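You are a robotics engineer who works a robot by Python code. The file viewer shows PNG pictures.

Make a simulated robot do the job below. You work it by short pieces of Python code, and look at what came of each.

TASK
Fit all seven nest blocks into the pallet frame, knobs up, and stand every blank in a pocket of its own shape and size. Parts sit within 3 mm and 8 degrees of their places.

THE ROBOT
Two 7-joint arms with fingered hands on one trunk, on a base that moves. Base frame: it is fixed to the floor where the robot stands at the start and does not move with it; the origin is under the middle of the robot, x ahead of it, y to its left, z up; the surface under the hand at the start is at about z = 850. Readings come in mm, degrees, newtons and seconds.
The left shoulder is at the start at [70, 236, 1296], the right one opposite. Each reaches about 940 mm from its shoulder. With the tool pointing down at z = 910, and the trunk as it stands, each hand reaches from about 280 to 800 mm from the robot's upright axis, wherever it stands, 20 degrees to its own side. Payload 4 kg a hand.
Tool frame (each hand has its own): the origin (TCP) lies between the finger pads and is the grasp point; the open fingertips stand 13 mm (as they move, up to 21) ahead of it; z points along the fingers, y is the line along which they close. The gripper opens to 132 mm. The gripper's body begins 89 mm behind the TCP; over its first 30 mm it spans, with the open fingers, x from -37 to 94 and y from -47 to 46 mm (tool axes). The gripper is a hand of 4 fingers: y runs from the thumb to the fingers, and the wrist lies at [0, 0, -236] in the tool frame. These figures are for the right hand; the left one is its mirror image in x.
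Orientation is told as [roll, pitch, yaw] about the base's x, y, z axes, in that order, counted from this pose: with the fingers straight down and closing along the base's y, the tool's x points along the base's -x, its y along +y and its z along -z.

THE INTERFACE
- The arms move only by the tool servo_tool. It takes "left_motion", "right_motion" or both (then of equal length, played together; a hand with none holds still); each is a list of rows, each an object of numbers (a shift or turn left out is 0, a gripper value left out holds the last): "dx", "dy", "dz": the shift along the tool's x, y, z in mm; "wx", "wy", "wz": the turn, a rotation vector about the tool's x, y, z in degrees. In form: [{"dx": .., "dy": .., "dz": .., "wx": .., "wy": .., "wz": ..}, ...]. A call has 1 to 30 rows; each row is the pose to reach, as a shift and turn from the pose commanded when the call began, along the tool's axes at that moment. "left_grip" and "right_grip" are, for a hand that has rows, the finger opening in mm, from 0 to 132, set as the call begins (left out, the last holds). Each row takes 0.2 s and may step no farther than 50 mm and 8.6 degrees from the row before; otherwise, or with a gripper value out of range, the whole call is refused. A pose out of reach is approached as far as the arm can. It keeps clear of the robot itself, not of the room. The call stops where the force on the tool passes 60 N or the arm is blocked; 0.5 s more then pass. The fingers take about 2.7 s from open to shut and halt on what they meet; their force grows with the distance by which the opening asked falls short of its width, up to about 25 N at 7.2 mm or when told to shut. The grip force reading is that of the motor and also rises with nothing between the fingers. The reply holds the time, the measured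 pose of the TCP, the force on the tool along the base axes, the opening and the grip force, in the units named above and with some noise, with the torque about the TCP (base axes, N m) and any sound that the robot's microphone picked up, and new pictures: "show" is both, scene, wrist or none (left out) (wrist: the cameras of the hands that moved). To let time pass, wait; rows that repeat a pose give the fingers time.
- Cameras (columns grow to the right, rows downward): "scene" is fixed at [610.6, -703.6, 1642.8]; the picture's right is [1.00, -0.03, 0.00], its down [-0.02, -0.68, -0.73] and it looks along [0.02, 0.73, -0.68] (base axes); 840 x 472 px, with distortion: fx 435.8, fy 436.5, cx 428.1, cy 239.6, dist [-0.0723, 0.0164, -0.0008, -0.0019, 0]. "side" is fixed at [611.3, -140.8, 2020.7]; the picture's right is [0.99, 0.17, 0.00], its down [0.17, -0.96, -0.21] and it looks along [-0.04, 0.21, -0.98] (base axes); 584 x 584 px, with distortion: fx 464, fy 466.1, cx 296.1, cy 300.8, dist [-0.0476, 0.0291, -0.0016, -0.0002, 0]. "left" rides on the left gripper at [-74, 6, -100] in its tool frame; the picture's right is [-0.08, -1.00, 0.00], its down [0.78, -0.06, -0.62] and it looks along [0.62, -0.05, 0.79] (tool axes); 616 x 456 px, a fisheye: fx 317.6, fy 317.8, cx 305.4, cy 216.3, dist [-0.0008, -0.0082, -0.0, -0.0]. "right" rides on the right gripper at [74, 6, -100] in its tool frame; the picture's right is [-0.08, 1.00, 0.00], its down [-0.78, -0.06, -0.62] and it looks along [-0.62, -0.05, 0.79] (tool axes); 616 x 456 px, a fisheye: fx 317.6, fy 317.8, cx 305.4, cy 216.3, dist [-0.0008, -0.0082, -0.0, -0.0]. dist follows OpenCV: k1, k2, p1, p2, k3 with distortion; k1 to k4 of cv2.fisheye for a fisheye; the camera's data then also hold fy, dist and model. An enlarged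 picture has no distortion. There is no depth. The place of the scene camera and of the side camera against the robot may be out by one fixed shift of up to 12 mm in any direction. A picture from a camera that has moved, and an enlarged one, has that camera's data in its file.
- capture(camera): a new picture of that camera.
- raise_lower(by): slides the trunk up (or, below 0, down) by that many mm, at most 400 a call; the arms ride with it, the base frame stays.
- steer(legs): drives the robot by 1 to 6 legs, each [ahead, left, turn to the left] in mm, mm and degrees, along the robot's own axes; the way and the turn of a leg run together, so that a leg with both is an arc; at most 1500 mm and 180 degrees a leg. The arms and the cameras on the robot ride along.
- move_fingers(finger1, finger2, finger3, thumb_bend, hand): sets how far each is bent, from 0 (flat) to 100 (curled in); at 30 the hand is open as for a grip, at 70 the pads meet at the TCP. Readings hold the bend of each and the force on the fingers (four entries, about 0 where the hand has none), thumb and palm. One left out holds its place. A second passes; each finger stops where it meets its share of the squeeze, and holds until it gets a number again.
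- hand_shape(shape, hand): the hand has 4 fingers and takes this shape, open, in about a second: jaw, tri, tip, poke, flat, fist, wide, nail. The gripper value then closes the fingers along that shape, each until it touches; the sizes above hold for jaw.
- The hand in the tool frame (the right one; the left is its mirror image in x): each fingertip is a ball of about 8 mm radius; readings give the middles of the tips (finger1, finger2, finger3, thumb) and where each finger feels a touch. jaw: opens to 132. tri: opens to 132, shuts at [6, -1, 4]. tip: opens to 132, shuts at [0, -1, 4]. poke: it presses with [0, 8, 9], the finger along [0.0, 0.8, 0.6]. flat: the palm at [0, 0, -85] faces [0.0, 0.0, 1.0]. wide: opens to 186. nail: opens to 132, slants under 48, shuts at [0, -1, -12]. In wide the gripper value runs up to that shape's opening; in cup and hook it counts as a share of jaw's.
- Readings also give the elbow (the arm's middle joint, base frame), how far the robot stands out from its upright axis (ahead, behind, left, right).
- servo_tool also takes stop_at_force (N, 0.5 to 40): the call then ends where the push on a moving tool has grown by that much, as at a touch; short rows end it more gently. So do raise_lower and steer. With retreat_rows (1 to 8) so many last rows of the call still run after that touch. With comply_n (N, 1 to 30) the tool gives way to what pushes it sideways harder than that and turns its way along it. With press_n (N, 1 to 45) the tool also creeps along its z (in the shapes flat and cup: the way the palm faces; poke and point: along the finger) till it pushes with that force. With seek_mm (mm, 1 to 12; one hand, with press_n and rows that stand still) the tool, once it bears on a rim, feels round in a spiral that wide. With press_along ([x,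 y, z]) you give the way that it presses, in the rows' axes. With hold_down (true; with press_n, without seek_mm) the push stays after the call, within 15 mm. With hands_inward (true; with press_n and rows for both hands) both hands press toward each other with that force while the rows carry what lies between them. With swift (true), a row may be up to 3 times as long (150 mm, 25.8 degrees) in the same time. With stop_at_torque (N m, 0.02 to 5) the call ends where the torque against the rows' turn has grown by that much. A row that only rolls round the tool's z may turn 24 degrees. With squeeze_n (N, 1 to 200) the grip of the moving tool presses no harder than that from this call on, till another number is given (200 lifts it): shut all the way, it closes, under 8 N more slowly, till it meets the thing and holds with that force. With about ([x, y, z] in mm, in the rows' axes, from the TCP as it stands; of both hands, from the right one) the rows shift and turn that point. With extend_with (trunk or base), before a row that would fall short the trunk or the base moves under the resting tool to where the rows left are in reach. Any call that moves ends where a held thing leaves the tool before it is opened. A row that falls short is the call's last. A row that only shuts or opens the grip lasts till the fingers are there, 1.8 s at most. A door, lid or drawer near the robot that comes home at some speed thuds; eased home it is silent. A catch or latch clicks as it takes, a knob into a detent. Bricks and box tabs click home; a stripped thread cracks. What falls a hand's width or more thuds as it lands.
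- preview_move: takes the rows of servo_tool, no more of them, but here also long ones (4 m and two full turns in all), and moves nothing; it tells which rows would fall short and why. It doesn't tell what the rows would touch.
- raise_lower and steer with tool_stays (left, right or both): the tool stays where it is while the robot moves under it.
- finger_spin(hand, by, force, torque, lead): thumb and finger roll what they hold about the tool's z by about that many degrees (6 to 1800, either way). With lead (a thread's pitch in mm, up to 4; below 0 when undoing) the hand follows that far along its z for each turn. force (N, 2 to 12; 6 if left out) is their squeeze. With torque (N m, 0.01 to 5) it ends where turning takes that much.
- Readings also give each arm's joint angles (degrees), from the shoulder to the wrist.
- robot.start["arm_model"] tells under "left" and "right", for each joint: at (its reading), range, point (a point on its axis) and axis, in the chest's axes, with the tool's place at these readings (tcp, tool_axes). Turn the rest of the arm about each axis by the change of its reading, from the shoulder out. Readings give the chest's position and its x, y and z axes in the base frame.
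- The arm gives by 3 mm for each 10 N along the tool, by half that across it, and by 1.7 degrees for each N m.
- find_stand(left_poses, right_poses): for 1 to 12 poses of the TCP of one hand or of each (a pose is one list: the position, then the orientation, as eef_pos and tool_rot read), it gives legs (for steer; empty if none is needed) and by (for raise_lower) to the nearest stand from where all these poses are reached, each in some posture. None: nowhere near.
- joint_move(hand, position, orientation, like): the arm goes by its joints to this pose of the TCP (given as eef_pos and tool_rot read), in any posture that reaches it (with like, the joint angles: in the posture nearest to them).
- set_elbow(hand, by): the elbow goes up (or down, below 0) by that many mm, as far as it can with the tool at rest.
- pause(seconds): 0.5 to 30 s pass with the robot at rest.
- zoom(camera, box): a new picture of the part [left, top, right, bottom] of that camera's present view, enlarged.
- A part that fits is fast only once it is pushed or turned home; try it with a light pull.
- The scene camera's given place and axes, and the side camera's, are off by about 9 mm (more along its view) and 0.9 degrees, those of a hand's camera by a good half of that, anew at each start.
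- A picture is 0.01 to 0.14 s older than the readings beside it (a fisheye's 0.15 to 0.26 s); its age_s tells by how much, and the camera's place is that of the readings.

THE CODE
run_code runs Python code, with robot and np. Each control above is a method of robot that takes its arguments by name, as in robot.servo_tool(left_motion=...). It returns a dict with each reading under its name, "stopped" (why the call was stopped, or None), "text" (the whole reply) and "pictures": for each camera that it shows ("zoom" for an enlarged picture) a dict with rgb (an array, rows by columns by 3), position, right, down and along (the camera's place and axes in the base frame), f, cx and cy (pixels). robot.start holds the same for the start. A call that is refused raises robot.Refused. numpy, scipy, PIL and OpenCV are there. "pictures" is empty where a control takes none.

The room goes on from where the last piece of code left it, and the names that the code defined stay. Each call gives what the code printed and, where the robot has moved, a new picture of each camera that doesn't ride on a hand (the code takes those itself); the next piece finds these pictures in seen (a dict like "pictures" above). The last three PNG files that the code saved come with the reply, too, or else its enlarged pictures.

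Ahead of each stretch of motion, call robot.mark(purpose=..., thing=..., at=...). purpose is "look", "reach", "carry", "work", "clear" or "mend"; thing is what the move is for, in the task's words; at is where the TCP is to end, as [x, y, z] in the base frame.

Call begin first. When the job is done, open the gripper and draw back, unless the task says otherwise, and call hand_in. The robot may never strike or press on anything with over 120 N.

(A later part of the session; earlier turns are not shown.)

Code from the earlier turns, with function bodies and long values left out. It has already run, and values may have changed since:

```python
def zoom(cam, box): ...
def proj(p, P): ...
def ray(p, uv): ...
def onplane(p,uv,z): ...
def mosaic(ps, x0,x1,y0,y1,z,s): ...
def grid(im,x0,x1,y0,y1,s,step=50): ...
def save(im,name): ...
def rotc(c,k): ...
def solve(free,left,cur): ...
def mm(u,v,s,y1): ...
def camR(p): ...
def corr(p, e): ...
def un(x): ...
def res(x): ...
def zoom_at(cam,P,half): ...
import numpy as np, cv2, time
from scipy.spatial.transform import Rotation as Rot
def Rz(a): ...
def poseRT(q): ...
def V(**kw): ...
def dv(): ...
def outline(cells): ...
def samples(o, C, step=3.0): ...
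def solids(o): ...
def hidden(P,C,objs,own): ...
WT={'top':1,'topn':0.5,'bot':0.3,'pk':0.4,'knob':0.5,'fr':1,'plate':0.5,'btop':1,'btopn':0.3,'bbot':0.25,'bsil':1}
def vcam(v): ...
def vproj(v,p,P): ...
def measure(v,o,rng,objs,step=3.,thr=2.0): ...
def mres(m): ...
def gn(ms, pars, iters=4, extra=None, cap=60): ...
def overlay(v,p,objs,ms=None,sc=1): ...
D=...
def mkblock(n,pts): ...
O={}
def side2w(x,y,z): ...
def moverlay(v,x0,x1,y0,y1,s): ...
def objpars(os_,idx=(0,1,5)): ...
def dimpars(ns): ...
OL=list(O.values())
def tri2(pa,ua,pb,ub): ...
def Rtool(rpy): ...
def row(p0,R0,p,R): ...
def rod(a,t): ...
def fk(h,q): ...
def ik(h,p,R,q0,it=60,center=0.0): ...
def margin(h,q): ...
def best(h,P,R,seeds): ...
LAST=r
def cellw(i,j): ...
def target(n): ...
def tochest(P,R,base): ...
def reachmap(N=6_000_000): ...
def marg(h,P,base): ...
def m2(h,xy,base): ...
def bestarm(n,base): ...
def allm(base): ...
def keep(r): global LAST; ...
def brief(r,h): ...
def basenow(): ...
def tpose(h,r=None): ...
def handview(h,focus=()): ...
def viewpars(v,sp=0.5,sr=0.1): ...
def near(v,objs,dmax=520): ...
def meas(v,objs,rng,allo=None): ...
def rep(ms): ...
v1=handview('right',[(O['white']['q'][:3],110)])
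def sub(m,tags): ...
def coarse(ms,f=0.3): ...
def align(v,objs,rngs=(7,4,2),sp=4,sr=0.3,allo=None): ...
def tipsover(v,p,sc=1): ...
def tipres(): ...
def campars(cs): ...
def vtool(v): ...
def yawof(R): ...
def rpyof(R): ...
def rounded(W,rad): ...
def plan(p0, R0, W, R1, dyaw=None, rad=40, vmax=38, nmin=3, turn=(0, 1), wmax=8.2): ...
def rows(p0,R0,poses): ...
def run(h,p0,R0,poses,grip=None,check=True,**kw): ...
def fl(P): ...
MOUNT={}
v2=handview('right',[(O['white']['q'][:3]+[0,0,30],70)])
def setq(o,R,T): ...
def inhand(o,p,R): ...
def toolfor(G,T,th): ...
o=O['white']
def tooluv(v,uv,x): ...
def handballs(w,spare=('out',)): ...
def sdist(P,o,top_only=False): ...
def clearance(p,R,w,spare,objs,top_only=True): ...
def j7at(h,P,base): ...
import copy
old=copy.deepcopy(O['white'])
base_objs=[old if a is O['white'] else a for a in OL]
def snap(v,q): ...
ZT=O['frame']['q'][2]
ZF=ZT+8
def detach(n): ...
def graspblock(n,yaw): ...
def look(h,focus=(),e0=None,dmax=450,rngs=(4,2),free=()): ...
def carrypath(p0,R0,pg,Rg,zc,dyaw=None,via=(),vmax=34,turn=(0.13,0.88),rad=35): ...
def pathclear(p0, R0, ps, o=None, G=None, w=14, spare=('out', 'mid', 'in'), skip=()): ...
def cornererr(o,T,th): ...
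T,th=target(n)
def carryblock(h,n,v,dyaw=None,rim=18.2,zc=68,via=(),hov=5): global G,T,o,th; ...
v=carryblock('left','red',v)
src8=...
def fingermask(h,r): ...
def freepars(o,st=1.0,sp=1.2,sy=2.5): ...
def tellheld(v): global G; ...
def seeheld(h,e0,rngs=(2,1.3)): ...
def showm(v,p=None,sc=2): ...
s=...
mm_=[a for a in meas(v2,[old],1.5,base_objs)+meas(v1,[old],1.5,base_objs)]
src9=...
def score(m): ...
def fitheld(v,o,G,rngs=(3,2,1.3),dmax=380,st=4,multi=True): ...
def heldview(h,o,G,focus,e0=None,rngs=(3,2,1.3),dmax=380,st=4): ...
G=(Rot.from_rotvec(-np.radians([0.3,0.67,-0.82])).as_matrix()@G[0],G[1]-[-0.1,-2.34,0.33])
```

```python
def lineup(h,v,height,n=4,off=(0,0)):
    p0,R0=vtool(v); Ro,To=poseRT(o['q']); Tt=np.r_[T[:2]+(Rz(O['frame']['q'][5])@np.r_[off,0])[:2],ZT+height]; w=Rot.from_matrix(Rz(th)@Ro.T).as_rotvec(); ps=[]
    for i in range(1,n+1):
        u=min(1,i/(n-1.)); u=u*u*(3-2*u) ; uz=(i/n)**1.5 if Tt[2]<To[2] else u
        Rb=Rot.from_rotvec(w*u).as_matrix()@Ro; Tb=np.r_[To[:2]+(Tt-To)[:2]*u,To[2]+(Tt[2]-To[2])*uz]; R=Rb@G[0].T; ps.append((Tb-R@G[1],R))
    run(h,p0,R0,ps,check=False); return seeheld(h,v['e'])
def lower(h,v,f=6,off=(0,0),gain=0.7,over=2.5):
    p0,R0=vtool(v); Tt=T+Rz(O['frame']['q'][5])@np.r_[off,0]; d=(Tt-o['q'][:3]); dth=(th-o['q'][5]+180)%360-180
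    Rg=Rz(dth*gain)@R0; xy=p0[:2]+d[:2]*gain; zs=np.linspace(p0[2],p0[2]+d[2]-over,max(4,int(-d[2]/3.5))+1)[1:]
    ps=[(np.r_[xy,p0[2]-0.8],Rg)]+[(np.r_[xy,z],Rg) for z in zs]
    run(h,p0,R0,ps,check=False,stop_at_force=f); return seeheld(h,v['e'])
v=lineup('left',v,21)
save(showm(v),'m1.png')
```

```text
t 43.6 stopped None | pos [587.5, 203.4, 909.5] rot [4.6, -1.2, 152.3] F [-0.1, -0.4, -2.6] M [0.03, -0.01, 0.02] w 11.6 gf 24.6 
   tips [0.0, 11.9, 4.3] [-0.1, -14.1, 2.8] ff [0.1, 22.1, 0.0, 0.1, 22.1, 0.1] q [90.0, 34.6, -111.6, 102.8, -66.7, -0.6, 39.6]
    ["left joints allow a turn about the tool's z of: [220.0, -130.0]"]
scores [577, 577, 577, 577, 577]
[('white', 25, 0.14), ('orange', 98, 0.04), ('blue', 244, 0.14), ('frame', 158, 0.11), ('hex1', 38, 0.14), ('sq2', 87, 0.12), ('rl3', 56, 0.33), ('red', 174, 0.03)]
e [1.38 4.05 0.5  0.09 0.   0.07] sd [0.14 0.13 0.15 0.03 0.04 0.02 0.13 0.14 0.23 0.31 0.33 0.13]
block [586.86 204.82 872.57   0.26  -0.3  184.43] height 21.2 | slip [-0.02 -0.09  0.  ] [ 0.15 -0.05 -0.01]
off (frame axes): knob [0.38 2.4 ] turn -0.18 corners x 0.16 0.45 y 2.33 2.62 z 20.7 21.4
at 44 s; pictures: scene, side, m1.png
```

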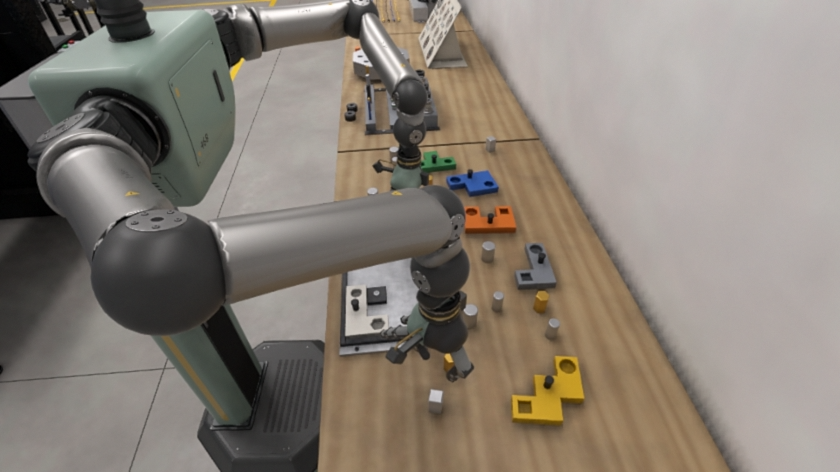

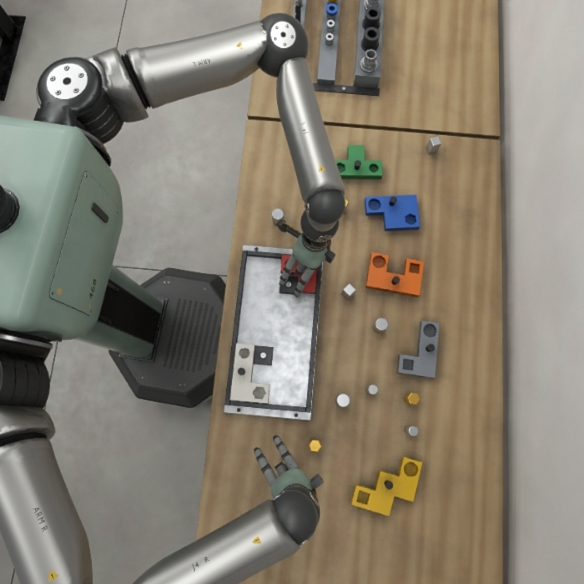

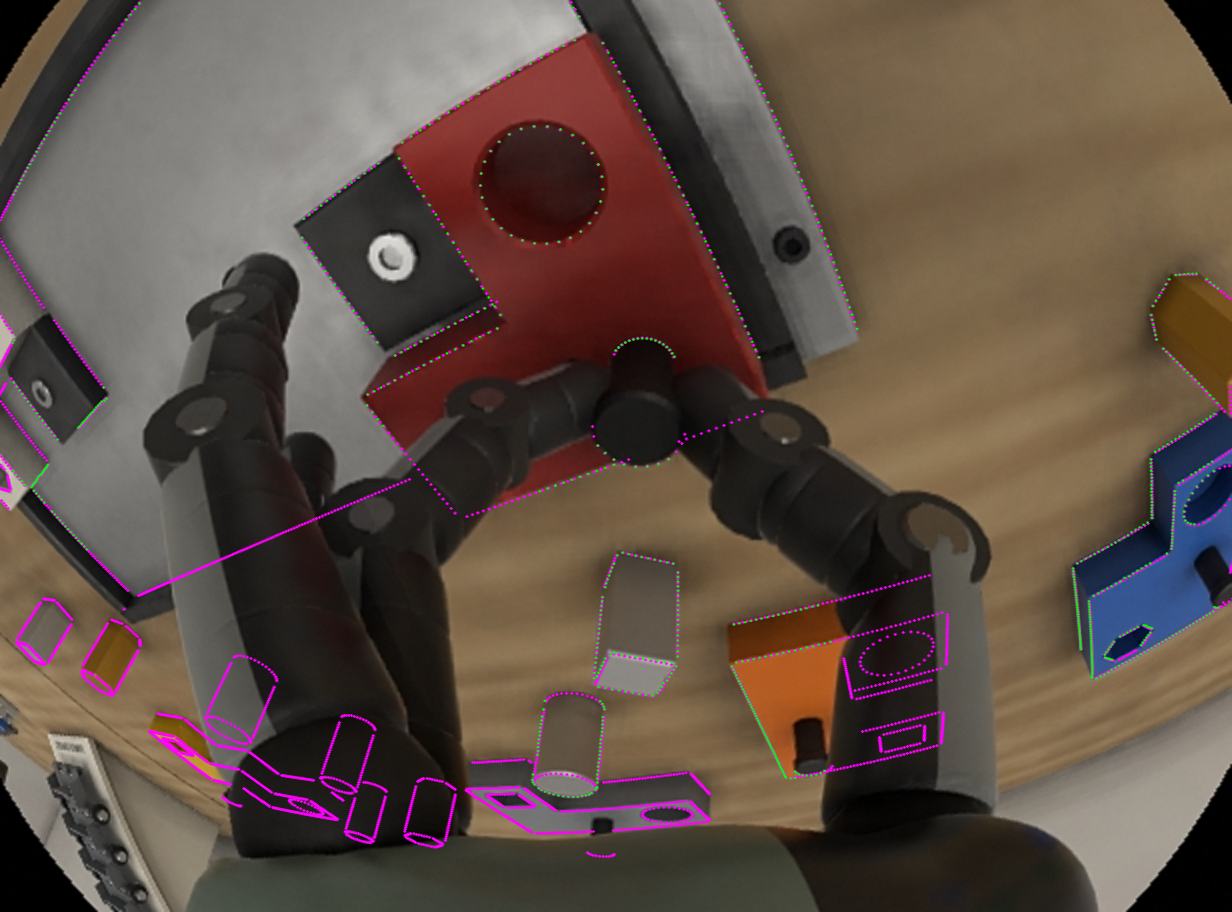

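```python
rd0=np.array(LAST['left_eef_pos']); b0=o['q'][:3].copy()
v=lineup('left',v,20.2,n=2)
print('read',np.array(LAST['left_eef_pos'])-rd0,'seen',o['q'][:3]-b0)
```

```text
t 44.3 stopped None | pos [587.8, 202.6, 908.9] rot [5.2, -1.5, 152.9] F [-0.4, 0.0, -2.5] M [0.03, 0.0, 0.02] w 11.6 gf 24.9 
   tips [0.0, 11.9, 4.3] [-0.1, -14.1, 2.8] ff [0.1, 22.2, 0.0, 0.0, 22.1, 0.0] q [89.8, 34.5, -111.4, 102.3, -66.6, 0.1, 39.8]
    ["left joints allow a turn about the tool's z of: [220.0, -130.0]"]
scores [566, 566, 566, 566, 566]
[('white', 29, 0.17), ('orange', 104, 0.06), ('blue', 241, 0.17), ('frame', 179, 0.12), ('hex1', 34, 0.14), ('sq2', 90, 0.11), ('rl3', 55, 0.36), ('red', 172, 0.03)]
e [ 1.09  2.79  1.36  0.04 -0.01  0.01] sd [0.15 0.13 0.14 0.03 0.04 0.02 0.13 0.14 0.23 0.3  0.33 0.13]
block [586.12 202.11 871.83  -0.14   0.05 184.97] height 20.5 | slip [ 0.14 -0.01  0.  ] [ 0.04  0.22 -0.01]
off (frame axes): knob [-0.57 -0.24] turn 0.36 corners x -0.72 -0.14 y -0.67 -0.09 z 20.4 20.7
read [ 0.3 -0.8 -0.6] seen [-0.73 -2.71 -0.74]
at 44 s; pictures: scene, side, 268_zoom.png, 269_zoom.png, 270_zoom.png
```

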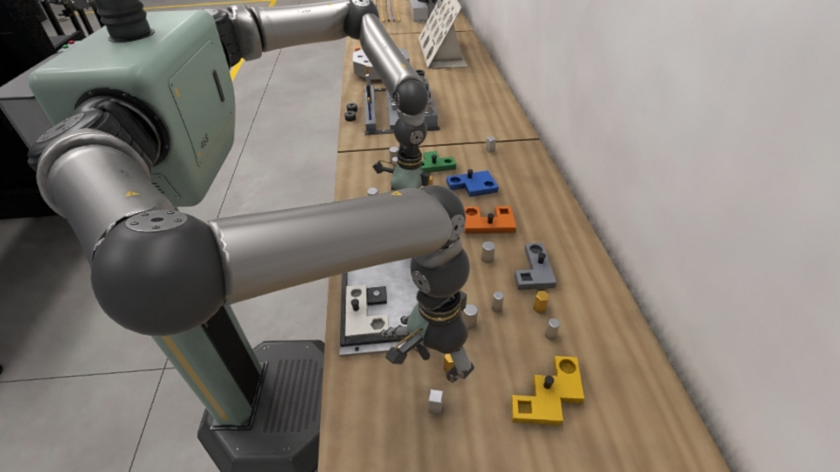

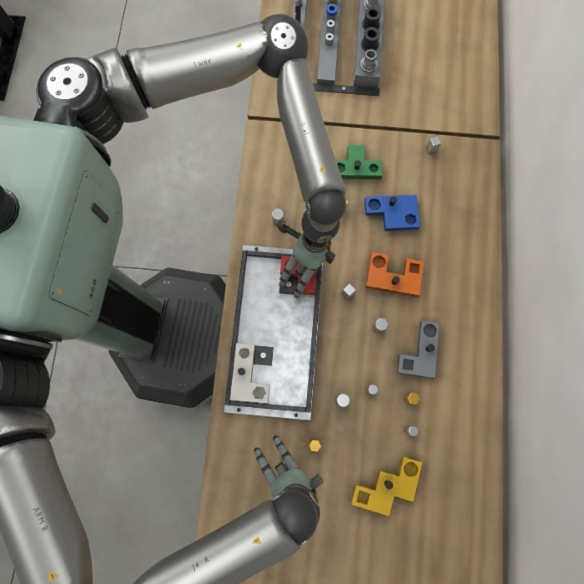

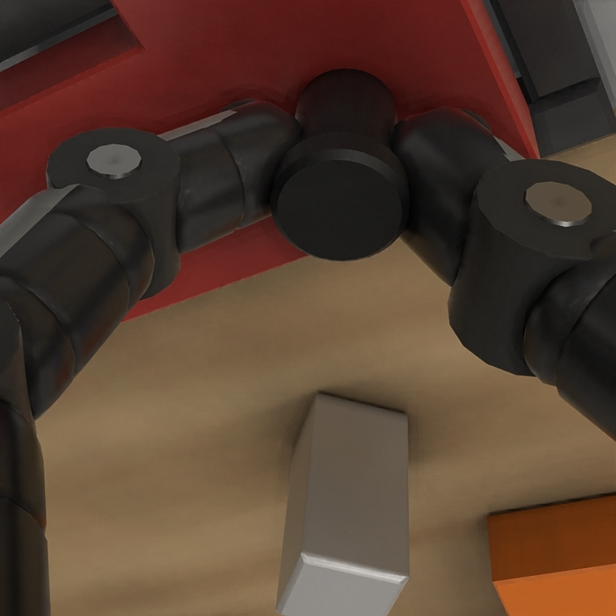

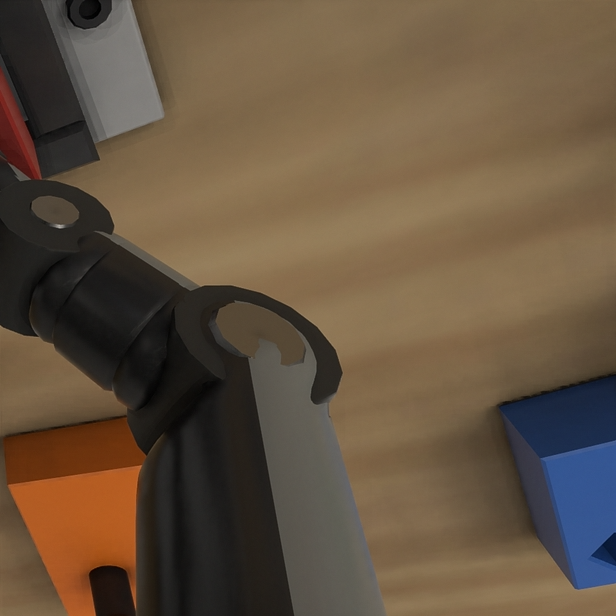

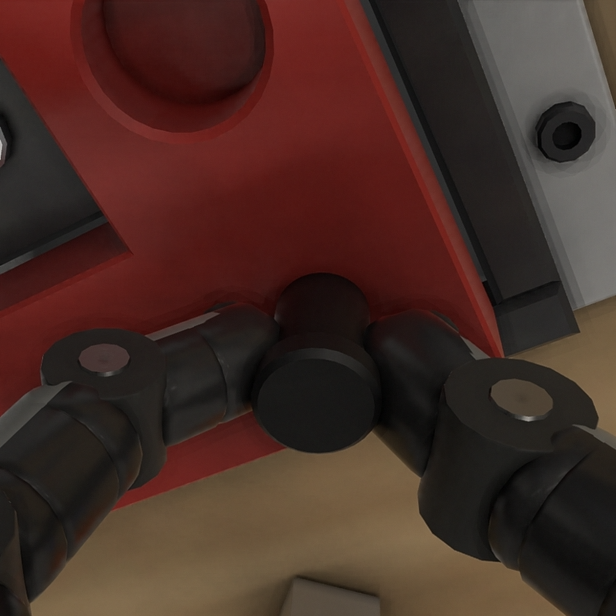

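```python
v=lower('left',v)
save(showm(v,sc=1),'m1.png')
```

```text
t 45.5 stopped None | pos [587.7, 200.1, 896.5] rot [5.1, -1.5, 152.4] F [0.0, 1.0, 3.8] M [0.02, -0.06, 0.05] w 11.6 gf 24.8 
   tips [-0.3, 11.4, 4.1] [0.3, -14.0, 2.5] ff [0.0, 22.5, 0.1, 0.0, 23.6, 0.0] q [88.4, 33.7, -111.9, 100.7, -65.6, -0.7, 38.4]
    ["left joints allow a turn about the tool's z of: [220.0, -140.0]"]
scores [441, 441, 441, 441, 441]
[('white', 18, 0.24), ('orange', 93, 0.07), ('blue', 224, 0.13), ('frame', 116, 0.09), ('hex1', 24, 0.16), ('sq2', 80, 0.14), ('rl3', 34, 0.39), ('red', 121, 0.03)]
e [ 1.03  2.42  2.71 -0.01 -0.04  0.14] sd [0.17 0.14 0.2  0.04 0.05 0.02 0.17 0.25 0.3  0.34 0.43 0.18]
block [586.93 202.04 860.48  -0.02   0.16 184.53] height 9.1 | slip [-0.11 -0.08 -0.13] [ 0.01 -0.13 -0.01]
off (frame axes): knob [ 0.23 -0.38] turn -0.07 corners x 0.14 0.26 y -0.41 -0.29 z 9.1 9.3
at 46 s; pictures: scene, side, m1.png
```

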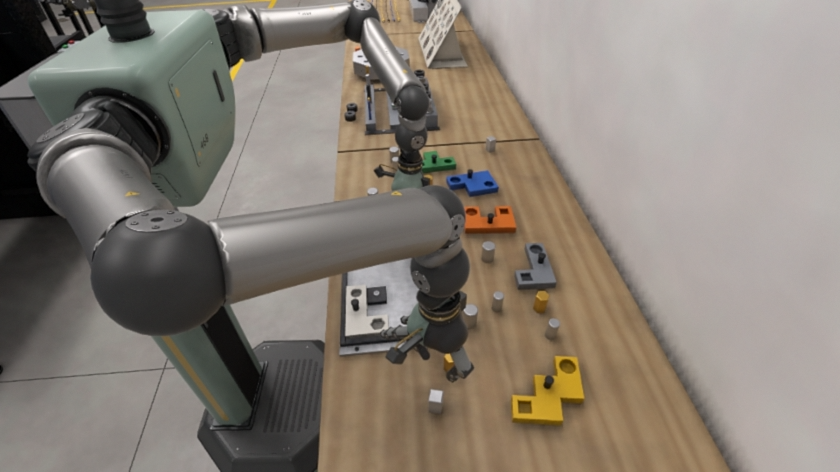

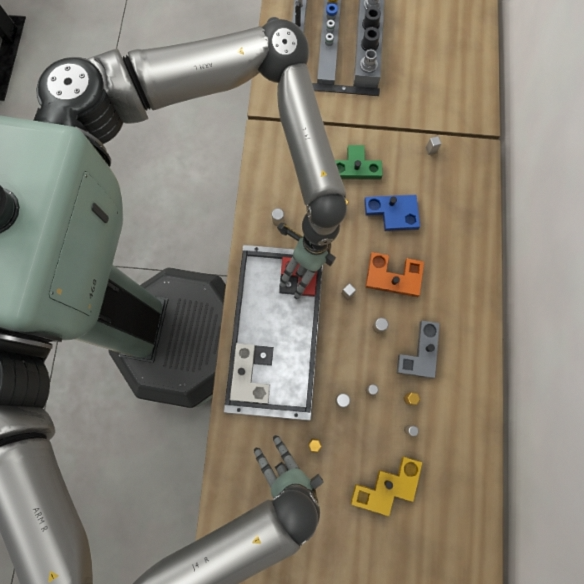

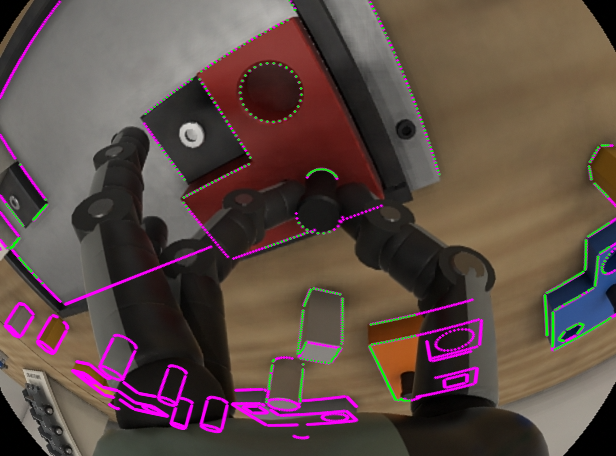

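```python
def leave_to(h,v,pk,Rk,grip,what,prev,hov=16,zc=None,dyaw=None,hold=1):
    p0,R0=vtool(v); zc=zc or ZT+100; goal=pk+[0,0,hov]
    ps=[(p0,R0)]*hold+carrypath(p0,R0,goal,Rk,zc,dyaw=dyaw,vmax=42,turn=(0.15,0.9)); c=pathclear(p0,R0,ps[hold+1:],w=grip,spare=('out',)); print(len(ps),c)
    assert c['hand'][0]>1
    robot.mark(purpose='reach',thing=what,at=fl(pk))
    return run(h,p0,R0,ps,grip=grip)
def pinchblock(h,n,yaw,e0=None):
    v=look(h,[(O[n]['q'][:3]+[0,0,30],80)],e0=e0,rngs=(5,3,2),free=[O[n]]); p0,R0=vtool(v); pk,Rk=graspblock(n,yaw); pk=pk-[0,0,0.7]; print('to go',pk-p0)
    ps=[(np.r_[pk[:2],p0[2]+(pk[2]-p0[2])*u],Rk) for u in(0.4,0.8,1)]
    run(h,p0,R0,ps,check=False)
    v=look(h,[(O[n]['q'][:3]+[0,0,30],80)],e0=v['e'],rngs=(3,2)); p0,R0=vtool(v); g=inhand(O[n],p0,R0)[1]; print('block in tool',g)
    if abs(g[0])<1.6 and abs(g[1]+1.1)<2.5 and 34.2<g[2]<37.6:
        r=keep(robot.servo_tool(**{h+'_motion':[dict(dz=0)],h+'_grip':0})); brief(r,h); return v,True
    return v,False
o['q'][2:5]=[ZF,0,0]
pk,Rk=graspblock('green',9)
leave_to('left',v,pk,Rk,40,'green nest block','red')
v,ok=pinchblock('left','green',9); print(ok)
save(showm(v,sc=1),'m1.png')
```

```text
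29 {'held': (99, None), 'hand': (10.3, 'red', 1)}
t 54.2 stopped None | pos [670.5, 504.0, 898.4] rot [-0.2, 0.0, 9.0] F [0.0, 0.1, 0.7] M [0.02, -0.03, 0.0] w 39.7 gf 0.1 
   tips [0.2, 28.4, 6.7] [-0.1, -30.1, 3.1] ff [0.1, 0.0, 0.1, 0.0, 0.1, 0.0] q [94.5, 51.2, -125.1, 73.4, -59.9, 11.4, -146.7]
    ["left joints allow a turn about the tool's z of: [30.0, -330.0]"]
[('blue', 173, 0.07), ('green', 272, 0.03), ('red', 132, 0.32), ('rl1', 38, 0.07), ('rs1', 84, 0.11), ('rl2', 24, 0.15), ('hex1', 36, 0.06)]
e [ 0.97 -0.58  1.22 -0.09  0.07  0.09]
to go [  0.01  -0.61 -11.18]
t 55.1 stopped None | pos [671.5, 503.7, 887.2] rot [-0.2, 0.0, 9.1] F [-0.6, 0.7, -0.5] M [-0.05, 0.03, 0.02] w 39.8 gf 0.0 
   tips [0.2, 28.4, 6.7] [-0.1, -30.1, 3.1] ff [0.0, 0.1, 0.1, 0.0, 0.0, 0.0] q [93.0, 50.6, -125.1, 72.3, -58.7, 11.3, -146.7]
    ["left joints allow a turn about the tool's z of: [30.0, -330.0]"]
[('blue', 163, 0.09), ('green', 268, 0.06), ('red', 121, 0.43), ('rl1', 33, 0.08), ('rs1', 87, 0.19), ('rl2', 19, 0.15), ('hex1', 30, 0.03)]
e [-0.26 -0.28  1.46 -0.02  0.04  0.05]
block in tool [-0.41 -1.96 36.65]
t 57.0 stopped None | pos [672.2, 504.3, 886.9] rot [-0.1, 0.0, 9.0] F [0.5, 0.2, -0.4] M [0.08, -0.02, -0.03] w 11.4 gf 24.7 
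   tips [-0.3, 10.6, 5.2] [-0.1, -14.9, 2.6] ff [0.0, 23.0, 0.1, 0.1, 22.9, 0.0] q [93.0, 50.6, -125.1, 72.3, -58.6, 11.2, -146.7]
    ["left joints allow a turn about the tool's z of: [30.0, -330.0]"]
True
at 57 s; pictures: scene, side, m1.png
```

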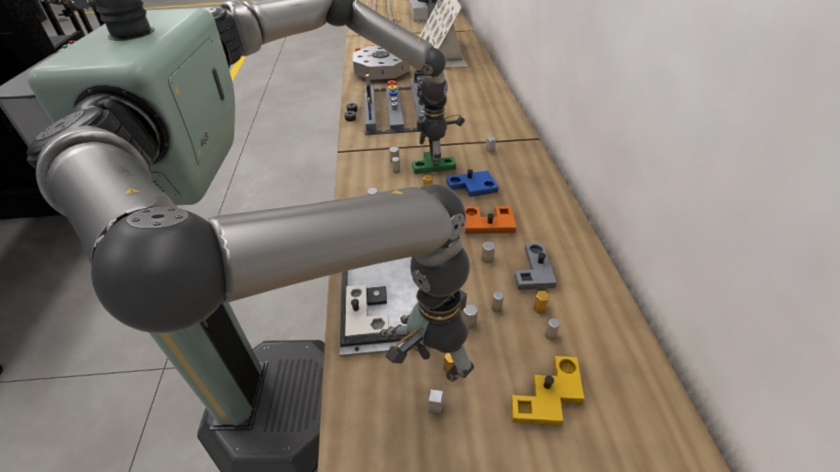

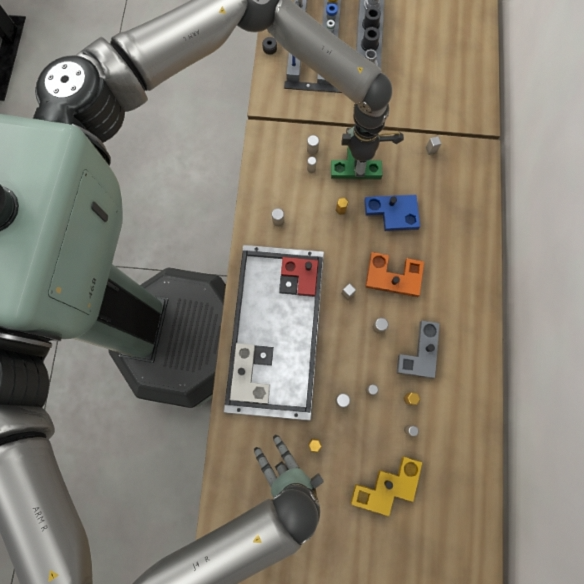

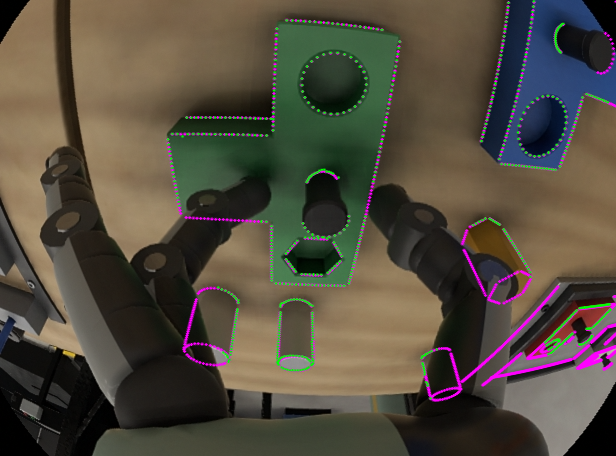

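```python
def fixedview(cam,pts):
    pics=[zoom_at(cam,P,48 if cam=='side' else 40) for P in pts]
    return dict(cam=cam,pics=pics)
def survey(names,cs=('side',),z=False,show=True):
    obs_=[O[n] for n in names]; vv=[fixedview(c,[a['q'][:3]+[0,0,20] for a in obs_]) for c in cs]
    for rng in(1.5,0.8):
        m=[a for w in vv for a in meas(w,obs_,rng)]
        gn(m,[([a['q']],i,a['q'][i],(1,1,1,1,1,2)[i],lambda m,a=a:m['o'] is a) for a in obs_ for i in ((0,1,2,3,4,5) if z else (0,1,5)) if not(i==5 and a['kind'] in('rs','rl'))],3,cap=200)
    for a in obs_:
        s=[(b['v']['cam'],len(b['w']),round(float(np.median(np.abs(mres(b)))),2)) for b in m if b['o'] is a]
        if a['kind']=='block':
            Tn,tn=target(a['name']); print(a['name'],'off',((a['q'][:3]-Tn)@Rz(O['frame']['q'][5]))[:2],'turn',round((a['q'][5]-tn+180)%360-180,2),'z',round(a['q'][2]-ZT,2),a['q'][3:5],s)
        else: print(a['name'],a['q'],s)
    return vv
survey(['red','white'])
v=carryblock('left','green',v,rim=28,zc=80,hov=7)
save(showm(v),'m1.png')
```

```text
red off [ 0.57 -0.5 ] turn -0.1 z 8.0 [0. 0.] [('side', 205, 0.05)]
white off [0.01 0.34] turn 0.06 z 8.0 [0. 0.] [('side', 239, 0.06)]
22 {'held': (7.0, 'red', 22), 'hand': (52.2, 'red', 15)}
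t 62.6 stopped None | pos [594.1, 64.7, 919.7] rot [-0.2, -0.5, 94.0] F [-0.3, 0.3, -2.7] M [0.04, 0.0, 0.01] w 11.4 gf 24.8 
   tips [-0.3, 10.6, 5.2] [0.2, -14.8, 1.9] ff [0.0, 21.9, 0.0, 0.0, 23.6, 0.0] q [92.7, 10.4, -112.4, 94.0, -68.4, 0.7, -2.9]
    ["left joints allow a turn about the tool's z of: [180.0, -180.0]"]
scores [843, 843, 842, 842, 843]
[('red', 18, 0.02), ('frame', 12, 0.02), ('sq2', 80, 0.08), ('rl3', 73, 0.13), ('rl4', 44, 0.12), ('green', 239, 0.03)]
e [ 2.04  1.56  1.    0.01 -0.   -0.  ] sd [0.19 0.18 0.16 0.05 0.06 0.03 0.09 0.15 0.21 0.15 0.22 0.07]
block [597.28  64.09 884.19   0.63  -2.64  95.33] height 32.8 | slip [ 0.91 -0.76 -1.57] [ 2.59  0.19 -1.21]
off (frame axes): knob [-0.54 -0.87] turn 0.73 corners x -1.45 0.37 y -1.74 -0.58 z 29.5 34.4
at 63 s; pictures: scene, side, m1.png
```

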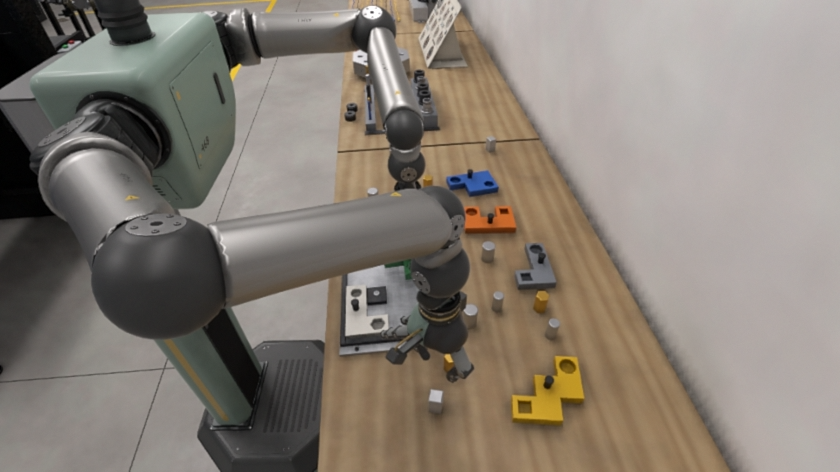

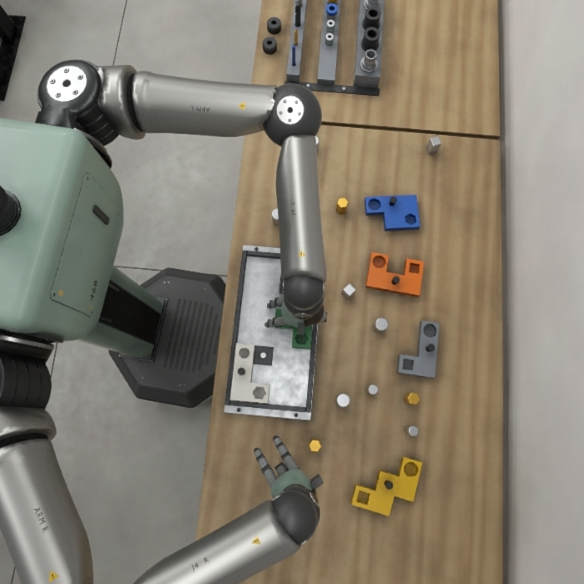

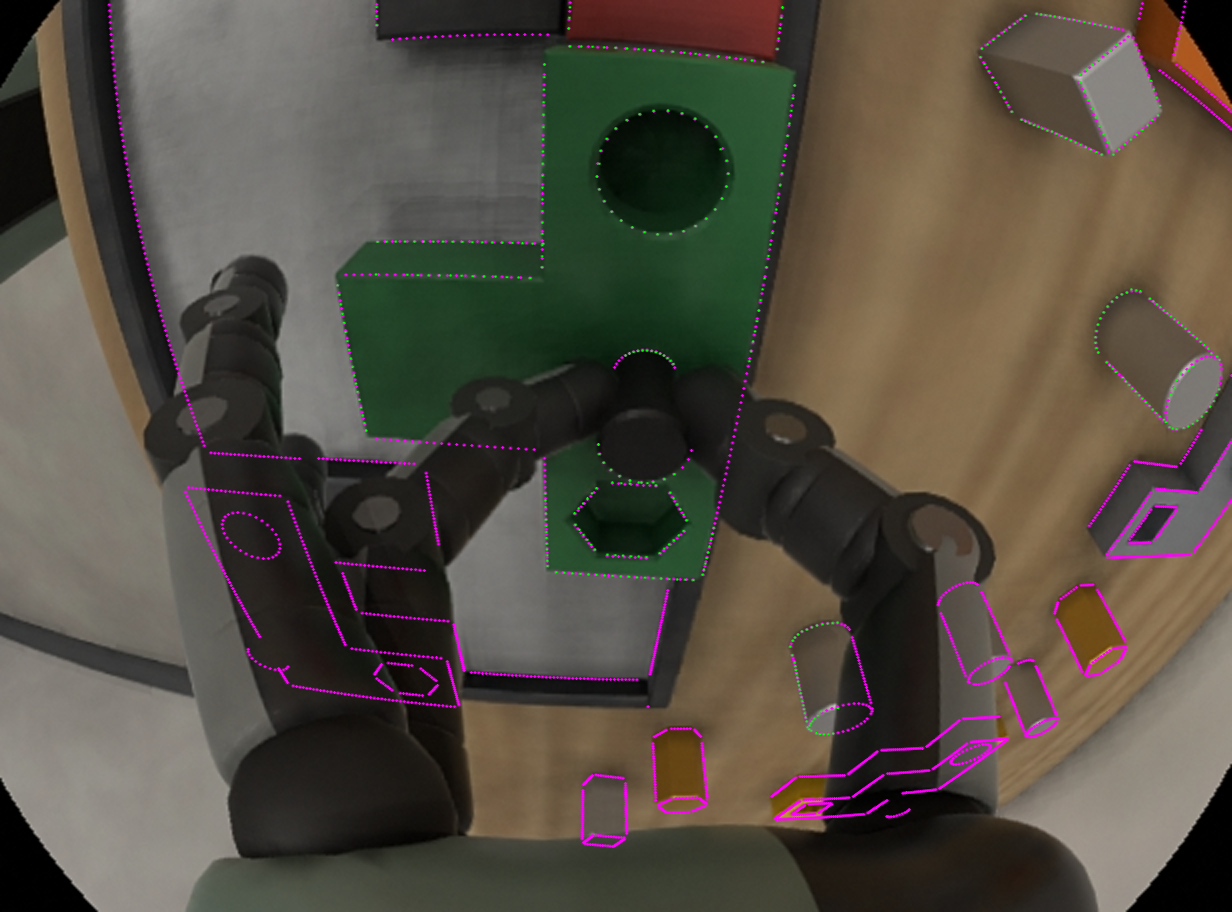

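```python
s=open('lib1.py').read()
s=s.replace("ok&=~((tag=='fr')&((stren<10)|(cout[:,0]<35)))","ok&=~((tag=='fr')&((stren<4)|(cout[:,0]<13)|(cout[:,0]<1.4*cin[:,0])))").replace("else: ok&=~(isb&(cin[:,0]<25))","else: ok&=~(isb&(cin[:,0]<12))")
s=s.replace("    return dict(v=v,o=o,A=A[ok]","    if v['cam'] in('left','right'): w=w/np.sqrt(1+(dist/260)**2)*(1 if o['kind'] in('frame','block') else 0.8)\n    return dict(v=v,o=o,A=A[ok]")
open('lib1.py','w').write(s); exec(s); exec(src8.split('def fitheld')[0])
fitheld(v,o,G,multi=False); tellheld(v)
v=lineup('left',v,30.3,n=3,off=(-0.1,-0.4))
save(showm(v),'m1.png')
```

```text
scores [731]
[('red', 19, 0.02), ('frame', 103, 0.02), ('sq2', 81, 0.09), ('rl3', 72, 0.13), ('rl4', 44, 0.2), ('green', 239, 0.03)]
e [ 2.11  1.79  1.12 -0.02  0.03 -0.04] sd [0.17 0.14 0.13 0.04 0.05 0.03 0.11 0.15 0.2  0.16 0.25 0.07]
block [597.22  64.24 884.34   0.61  -2.63  95.29] height 33.0 | slip [-0.01 -0.01 -0.01] [ 0.02 -0.01 -0.  ]
off (frame axes): knob [-0.58 -0.71] turn 0.69 corners x -1.44 0.28 y -1.53 -0.43 z 29.6 34.5
t 63.3 stopped None | pos [595.7, 63.9, 917.5] rot [2.6, 0.1, 93.4] F [0.1, -0.8, -1.9] M [-0.01, -0.04, 0.02] w 11.5 gf 25.5 
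   tips [-0.3, 10.6, 5.2] [0.2, -14.8, 1.9] ff [0.0, 22.1, 0.0, 0.1, 23.7, 0.1] q [92.1, 10.4, -112.3, 91.2, -68.2, 4.0, -6.0]
    ["left joints allow a turn about the tool's z of: [180.0, -180.0]"]
scores [739, 737, 736, 736, 736]
[('red', 18, 0.02), ('frame', 108, 0.01), ('sq2', 70, 0.12), ('rl3', 59, 0.17), ('rl4', 37, 0.18), ('green', 246, 0.03)]
e [ 1.42  1.35  1.75  0.05  0.02 -0.04] sd [0.18 0.14 0.15 0.04 0.05 0.03 0.11 0.15 0.21 0.17 0.24 0.07]
block [597.1   64.51 882.79  -0.21   0.03  94.76] height 31.4 | slip [-0.   -0.02 -0.  ] [ 0.05  0.01 -0.03]
off (frame axes): knob [-0.68 -0.44] turn 0.16 corners x -0.87 -0.49 y -0.62 -0.37 z 31.2 31.7
at 63 s; pictures: scene, side, m1.png
```

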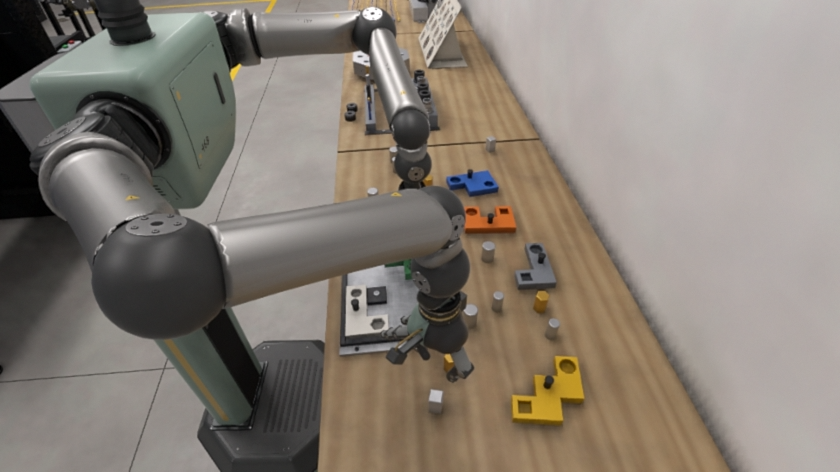

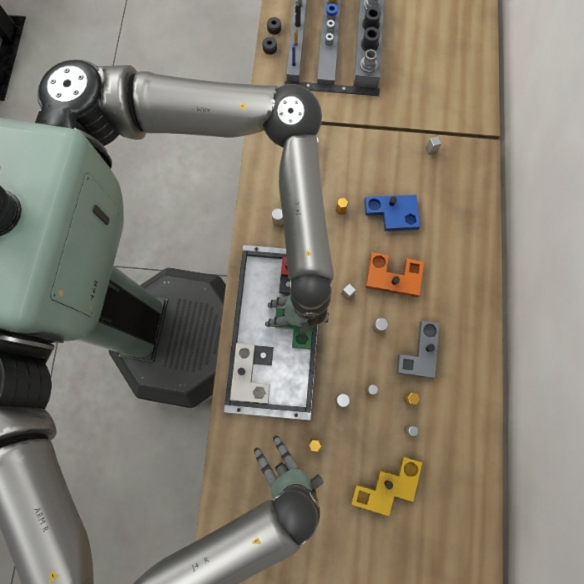

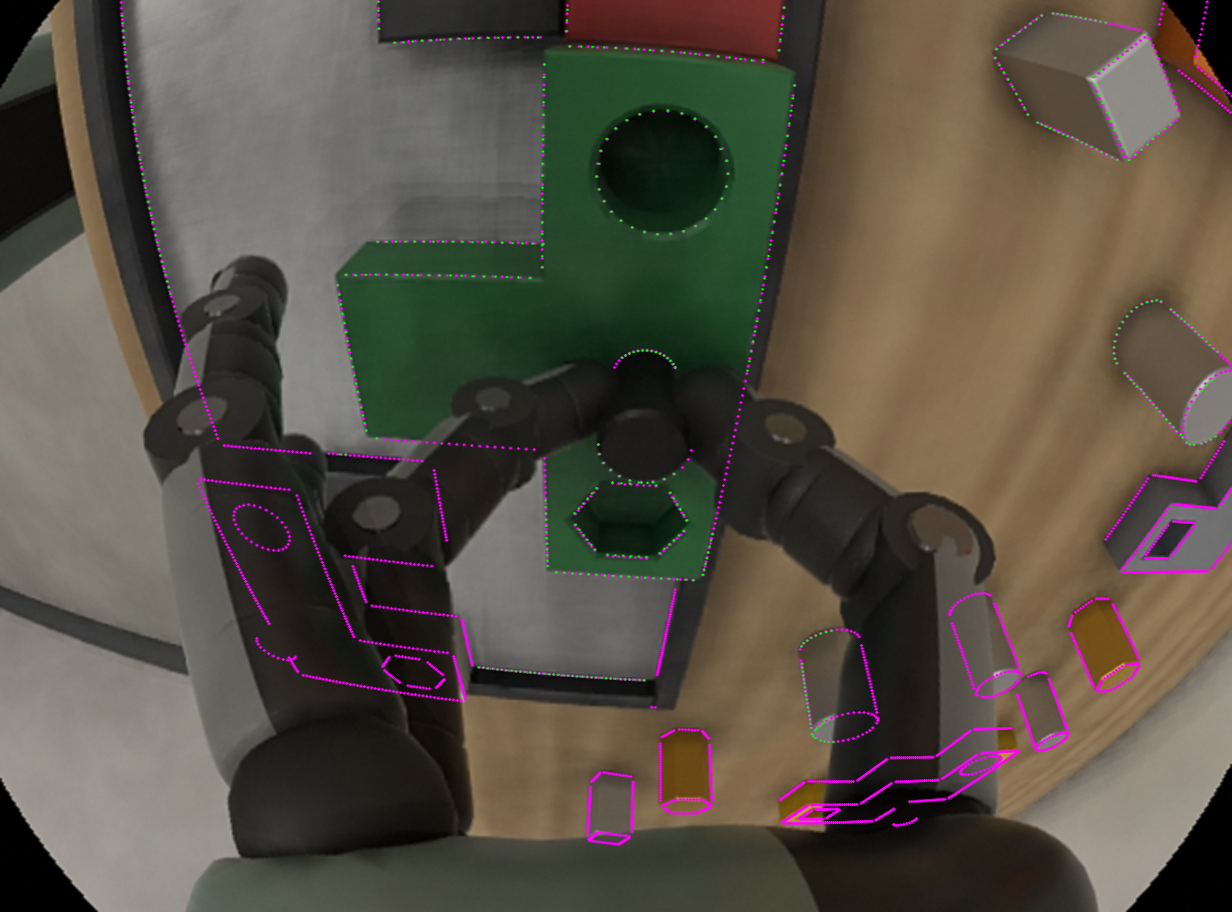

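```python
v=lower('left',v,off=(0.1,-0.4),gain=0.9)
save(showm(v,sc=1),'m1.png')
```

```text
t 65.5 stopped stopped in row 7 (left hand): the force on the tool changed by as much as was asked; the commanded pose now lies on the row's line, as far along as the tool got | pos [599.0, 63.8, 893.6] rot [2.6, 0.0, 93.4] F [-0.4, -0.4, -2.1] M [0.01, 0.01, -0.02] w 11.6 gf 24.4 
   tips [-0.3, 10.6, 5.2] [0.2, -14.8, 1.9] ff [0.0, 23.3, 0.0, 0.0, 24.5, 0.1] q [89.8, 9.6, -113.5, 88.7, -66.7, 2.7, -7.5]
    ["left joints allow a turn about the tool's z of: [180.0, -180.0]", "stopped in row 7 (left hand): the force on the tool changed by as much as was asked; the commanded pose now lies on the row's line, as far along as the tool got"]
scores [700, 700, 700, 700, 700]
[('red', 15, 0.03), ('gray', 130, 0.2), ('frame', 108, 0.04), ('sq2', 51, 0.18), ('rl3', 37, 0.13), ('rl4', 33, 0.14), ('green', 227, 0.03)]
e [ 1.11  2.75  0.1  -0.06 -0.06 -0.04] sd [0.13 0.14 0.14 0.05 0.04 0.03 0.1  0.17 0.21 0.16 0.22 0.07]
block [598.59  63.91 859.38  -0.08  -0.11  94.61] height 8.0 | slip [-0.04  0.16 -0.19] [ 0.14 -0.14  0.18]
off (frame axes): knob [ 0.76 -1.15] turn 0.0 corners x 0.76 0.77 y -1.15 -1.15 z 7.9 8.2
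at 65 s; pictures: scene, side, m1.png
```

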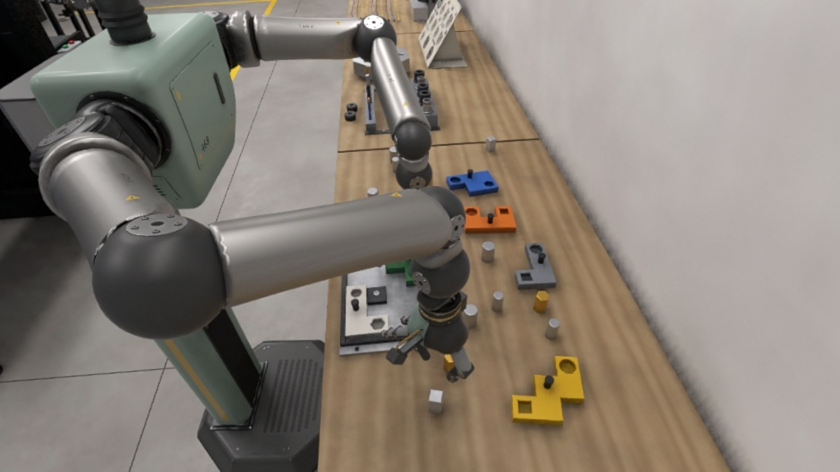

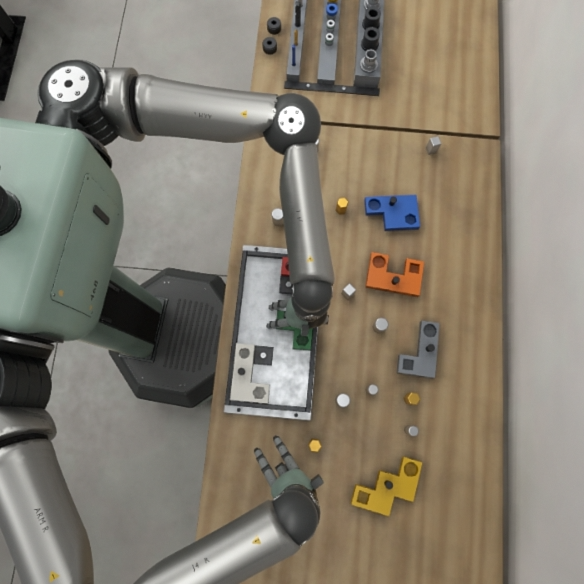

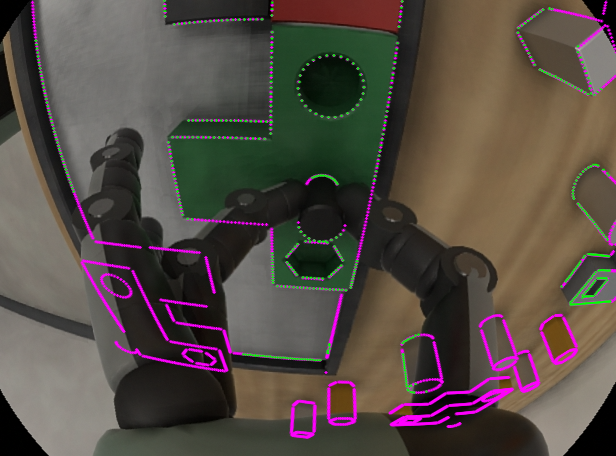

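```python
def slide(h,v,d,f=5):
    p0,R0=vtool(v); dd=Rz(O['frame']['q'][5])@np.r_[d,0]
    robot.mark(purpose='work',thing=o['name']+' nest block',at=fl(p0+dd))
    run(h,p0,R0,[(p0+dd*0.5,R0),(p0+dd,R0)],check=False,stop_at_force=f); return seeheld(h,v['e'])
v=slide('left',v,(-0.1,1.8))
save(showm(v,sc=1),'m1.png')
```

```text
t 66.2 stopped None | pos [596.9, 66.0, 893.7] rot [2.5, 0.0, 93.4] F [0.0, -1.6, -0.7] M [0.0, -0.01, 0.01] w 11.6 gf 25.3 
   tips [-0.3, 10.6, 5.2] [0.2, -14.8, 1.9] ff [0.0, 23.1, 0.0, 0.1, 25.4, 0.0] q [89.8, 10.0, -113.5, 89.1, -66.6, 2.5, -7.5]
    ["left joints allow a turn about the tool's z of: [180.0, -180.0]"]
scores [703, 703, 702, 703, 703]
[('red', 15, 0.03), ('gray', 132, 0.19), ('frame', 113, 0.06), ('sq2', 52, 0.18), ('rl3', 38, 0.2), ('rl4', 32, 0.2), ('green', 227, 0.04)]
e [ 1.23  0.83  1.41 -0.09 -0.01 -0.09] sd [0.13 0.14 0.14 0.05 0.04 0.03 0.1  0.18 0.21 0.16 0.24 0.07]
block [598.16  64.94 859.37  -0.09  -0.14  94.81] height 8.0 | slip [ 0.09 -0.05  0.04] [-0.02 -0.01 -0.2 ]
off (frame axes): knob [ 0.42 -0.1 ] turn 0.2 corners x 0.17 0.66 y -0.34 -0.02 z 7.8 8.2
at 66 s; pictures: scene, side, m1.png
```

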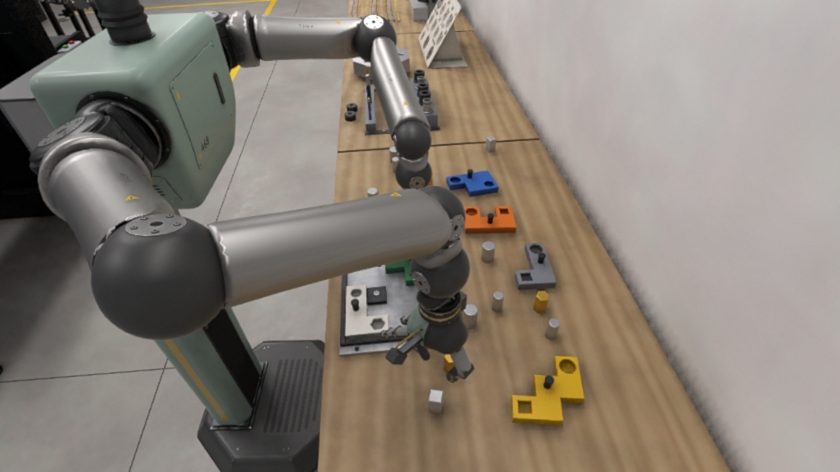

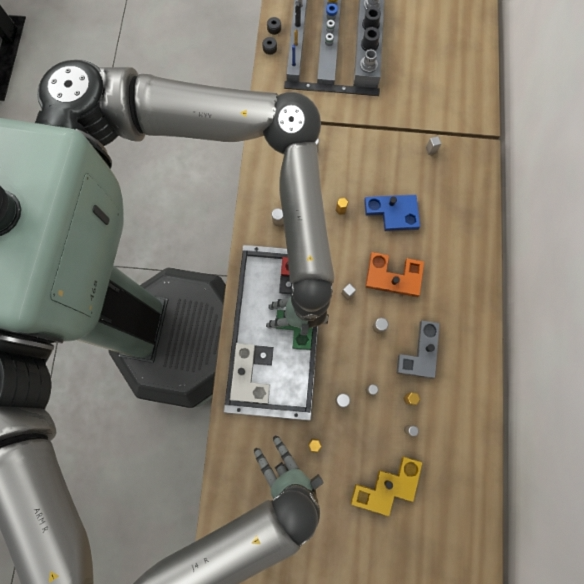

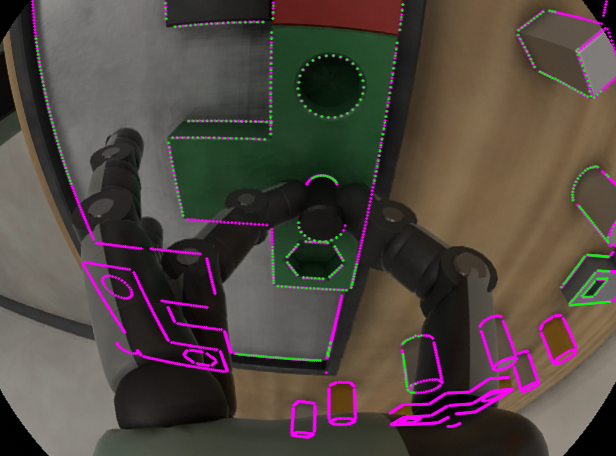

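```python
o['q'][2:5]=[ZF,0,0]
pk,Rk=graspblock('blue',39)
leave_to('left',v,pk,Rk,40,'blue nest block','green')
survey(['green','red'])
v,ok=pinchblock('left','blue',39); print(ok)
save(showm(v,sc=1),'m1.png')
```

```text
16 {'held': (99, None), 'hand': (9.5, 'green', 1)}
t 71.4 stopped None | pos [777.3, 416.8, 901.2] rot [0.0, 0.0, 39.1] F [0.0, 0.3, -0.1] M [0.0, -0.01, -0.02] w 40.6 gf 0.1 
   tips [0.0, 27.7, 4.7] [0.2, -30.4, 3.2] ff [0.0, 0.0, 0.0, 0.0, 0.1, 0.0] q [89.2, 26.4, -125.2, 44.3, -62.8, 24.0, -117.1]
    ["left joints allow a turn about the tool's z of: [70.0, -330.0]"]
green off [0.04 0.69] turn 0.17 z 8.0 [0. 0.] [('side', 259, 0.14)]
red off [0.34 0.14] turn 0.27 z 8.0 [0. 0.] [('side', 169, 0.06)]
[('orange', 186, 0.17), ('blue', 259, 0.06), ('red', 42, 0.57), ('rl1', 48, 0.16), ('hex1', 47, 0.11), ('sq2', 32, 0.09)]
e [ 2.3   1.52  1.3  -0.02 -0.05  0.06]
to go [ -1.62  -0.48 -14.46]
t 72.3 stopped None | pos [775.3, 414.5, 887.3] rot [0.0, 0.1, 39.1] F [0.2, 0.3, -1.3] M [-0.02, -0.01, -0.01] w 40.6 gf 0.0 
   tips [0.0, 27.7, 4.7] [0.2, -30.4, 3.2] ff [0.0, 0.0, 0.0, 0.1, 0.0, 0.0] q [87.7, 25.9, -125.3, 43.1, -61.6, 24.0, -117.1]
    ["left joints allow a turn about the tool's z of: [70.0, -330.0]"]
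[('orange', 188, 0.18), ('blue', 258, 0.04), ('red', 17, 0.65), ('rl1', 52, 0.14), ('hex1', 39, 0.06), ('sq2', 21, 0.08)]
e [ 0.41 -0.39  2.22  0.    0.02  0.05]
block in tool [-1.23 -1.31 38.22]
False
at 72 s; pictures: scene, side, m1.png
```

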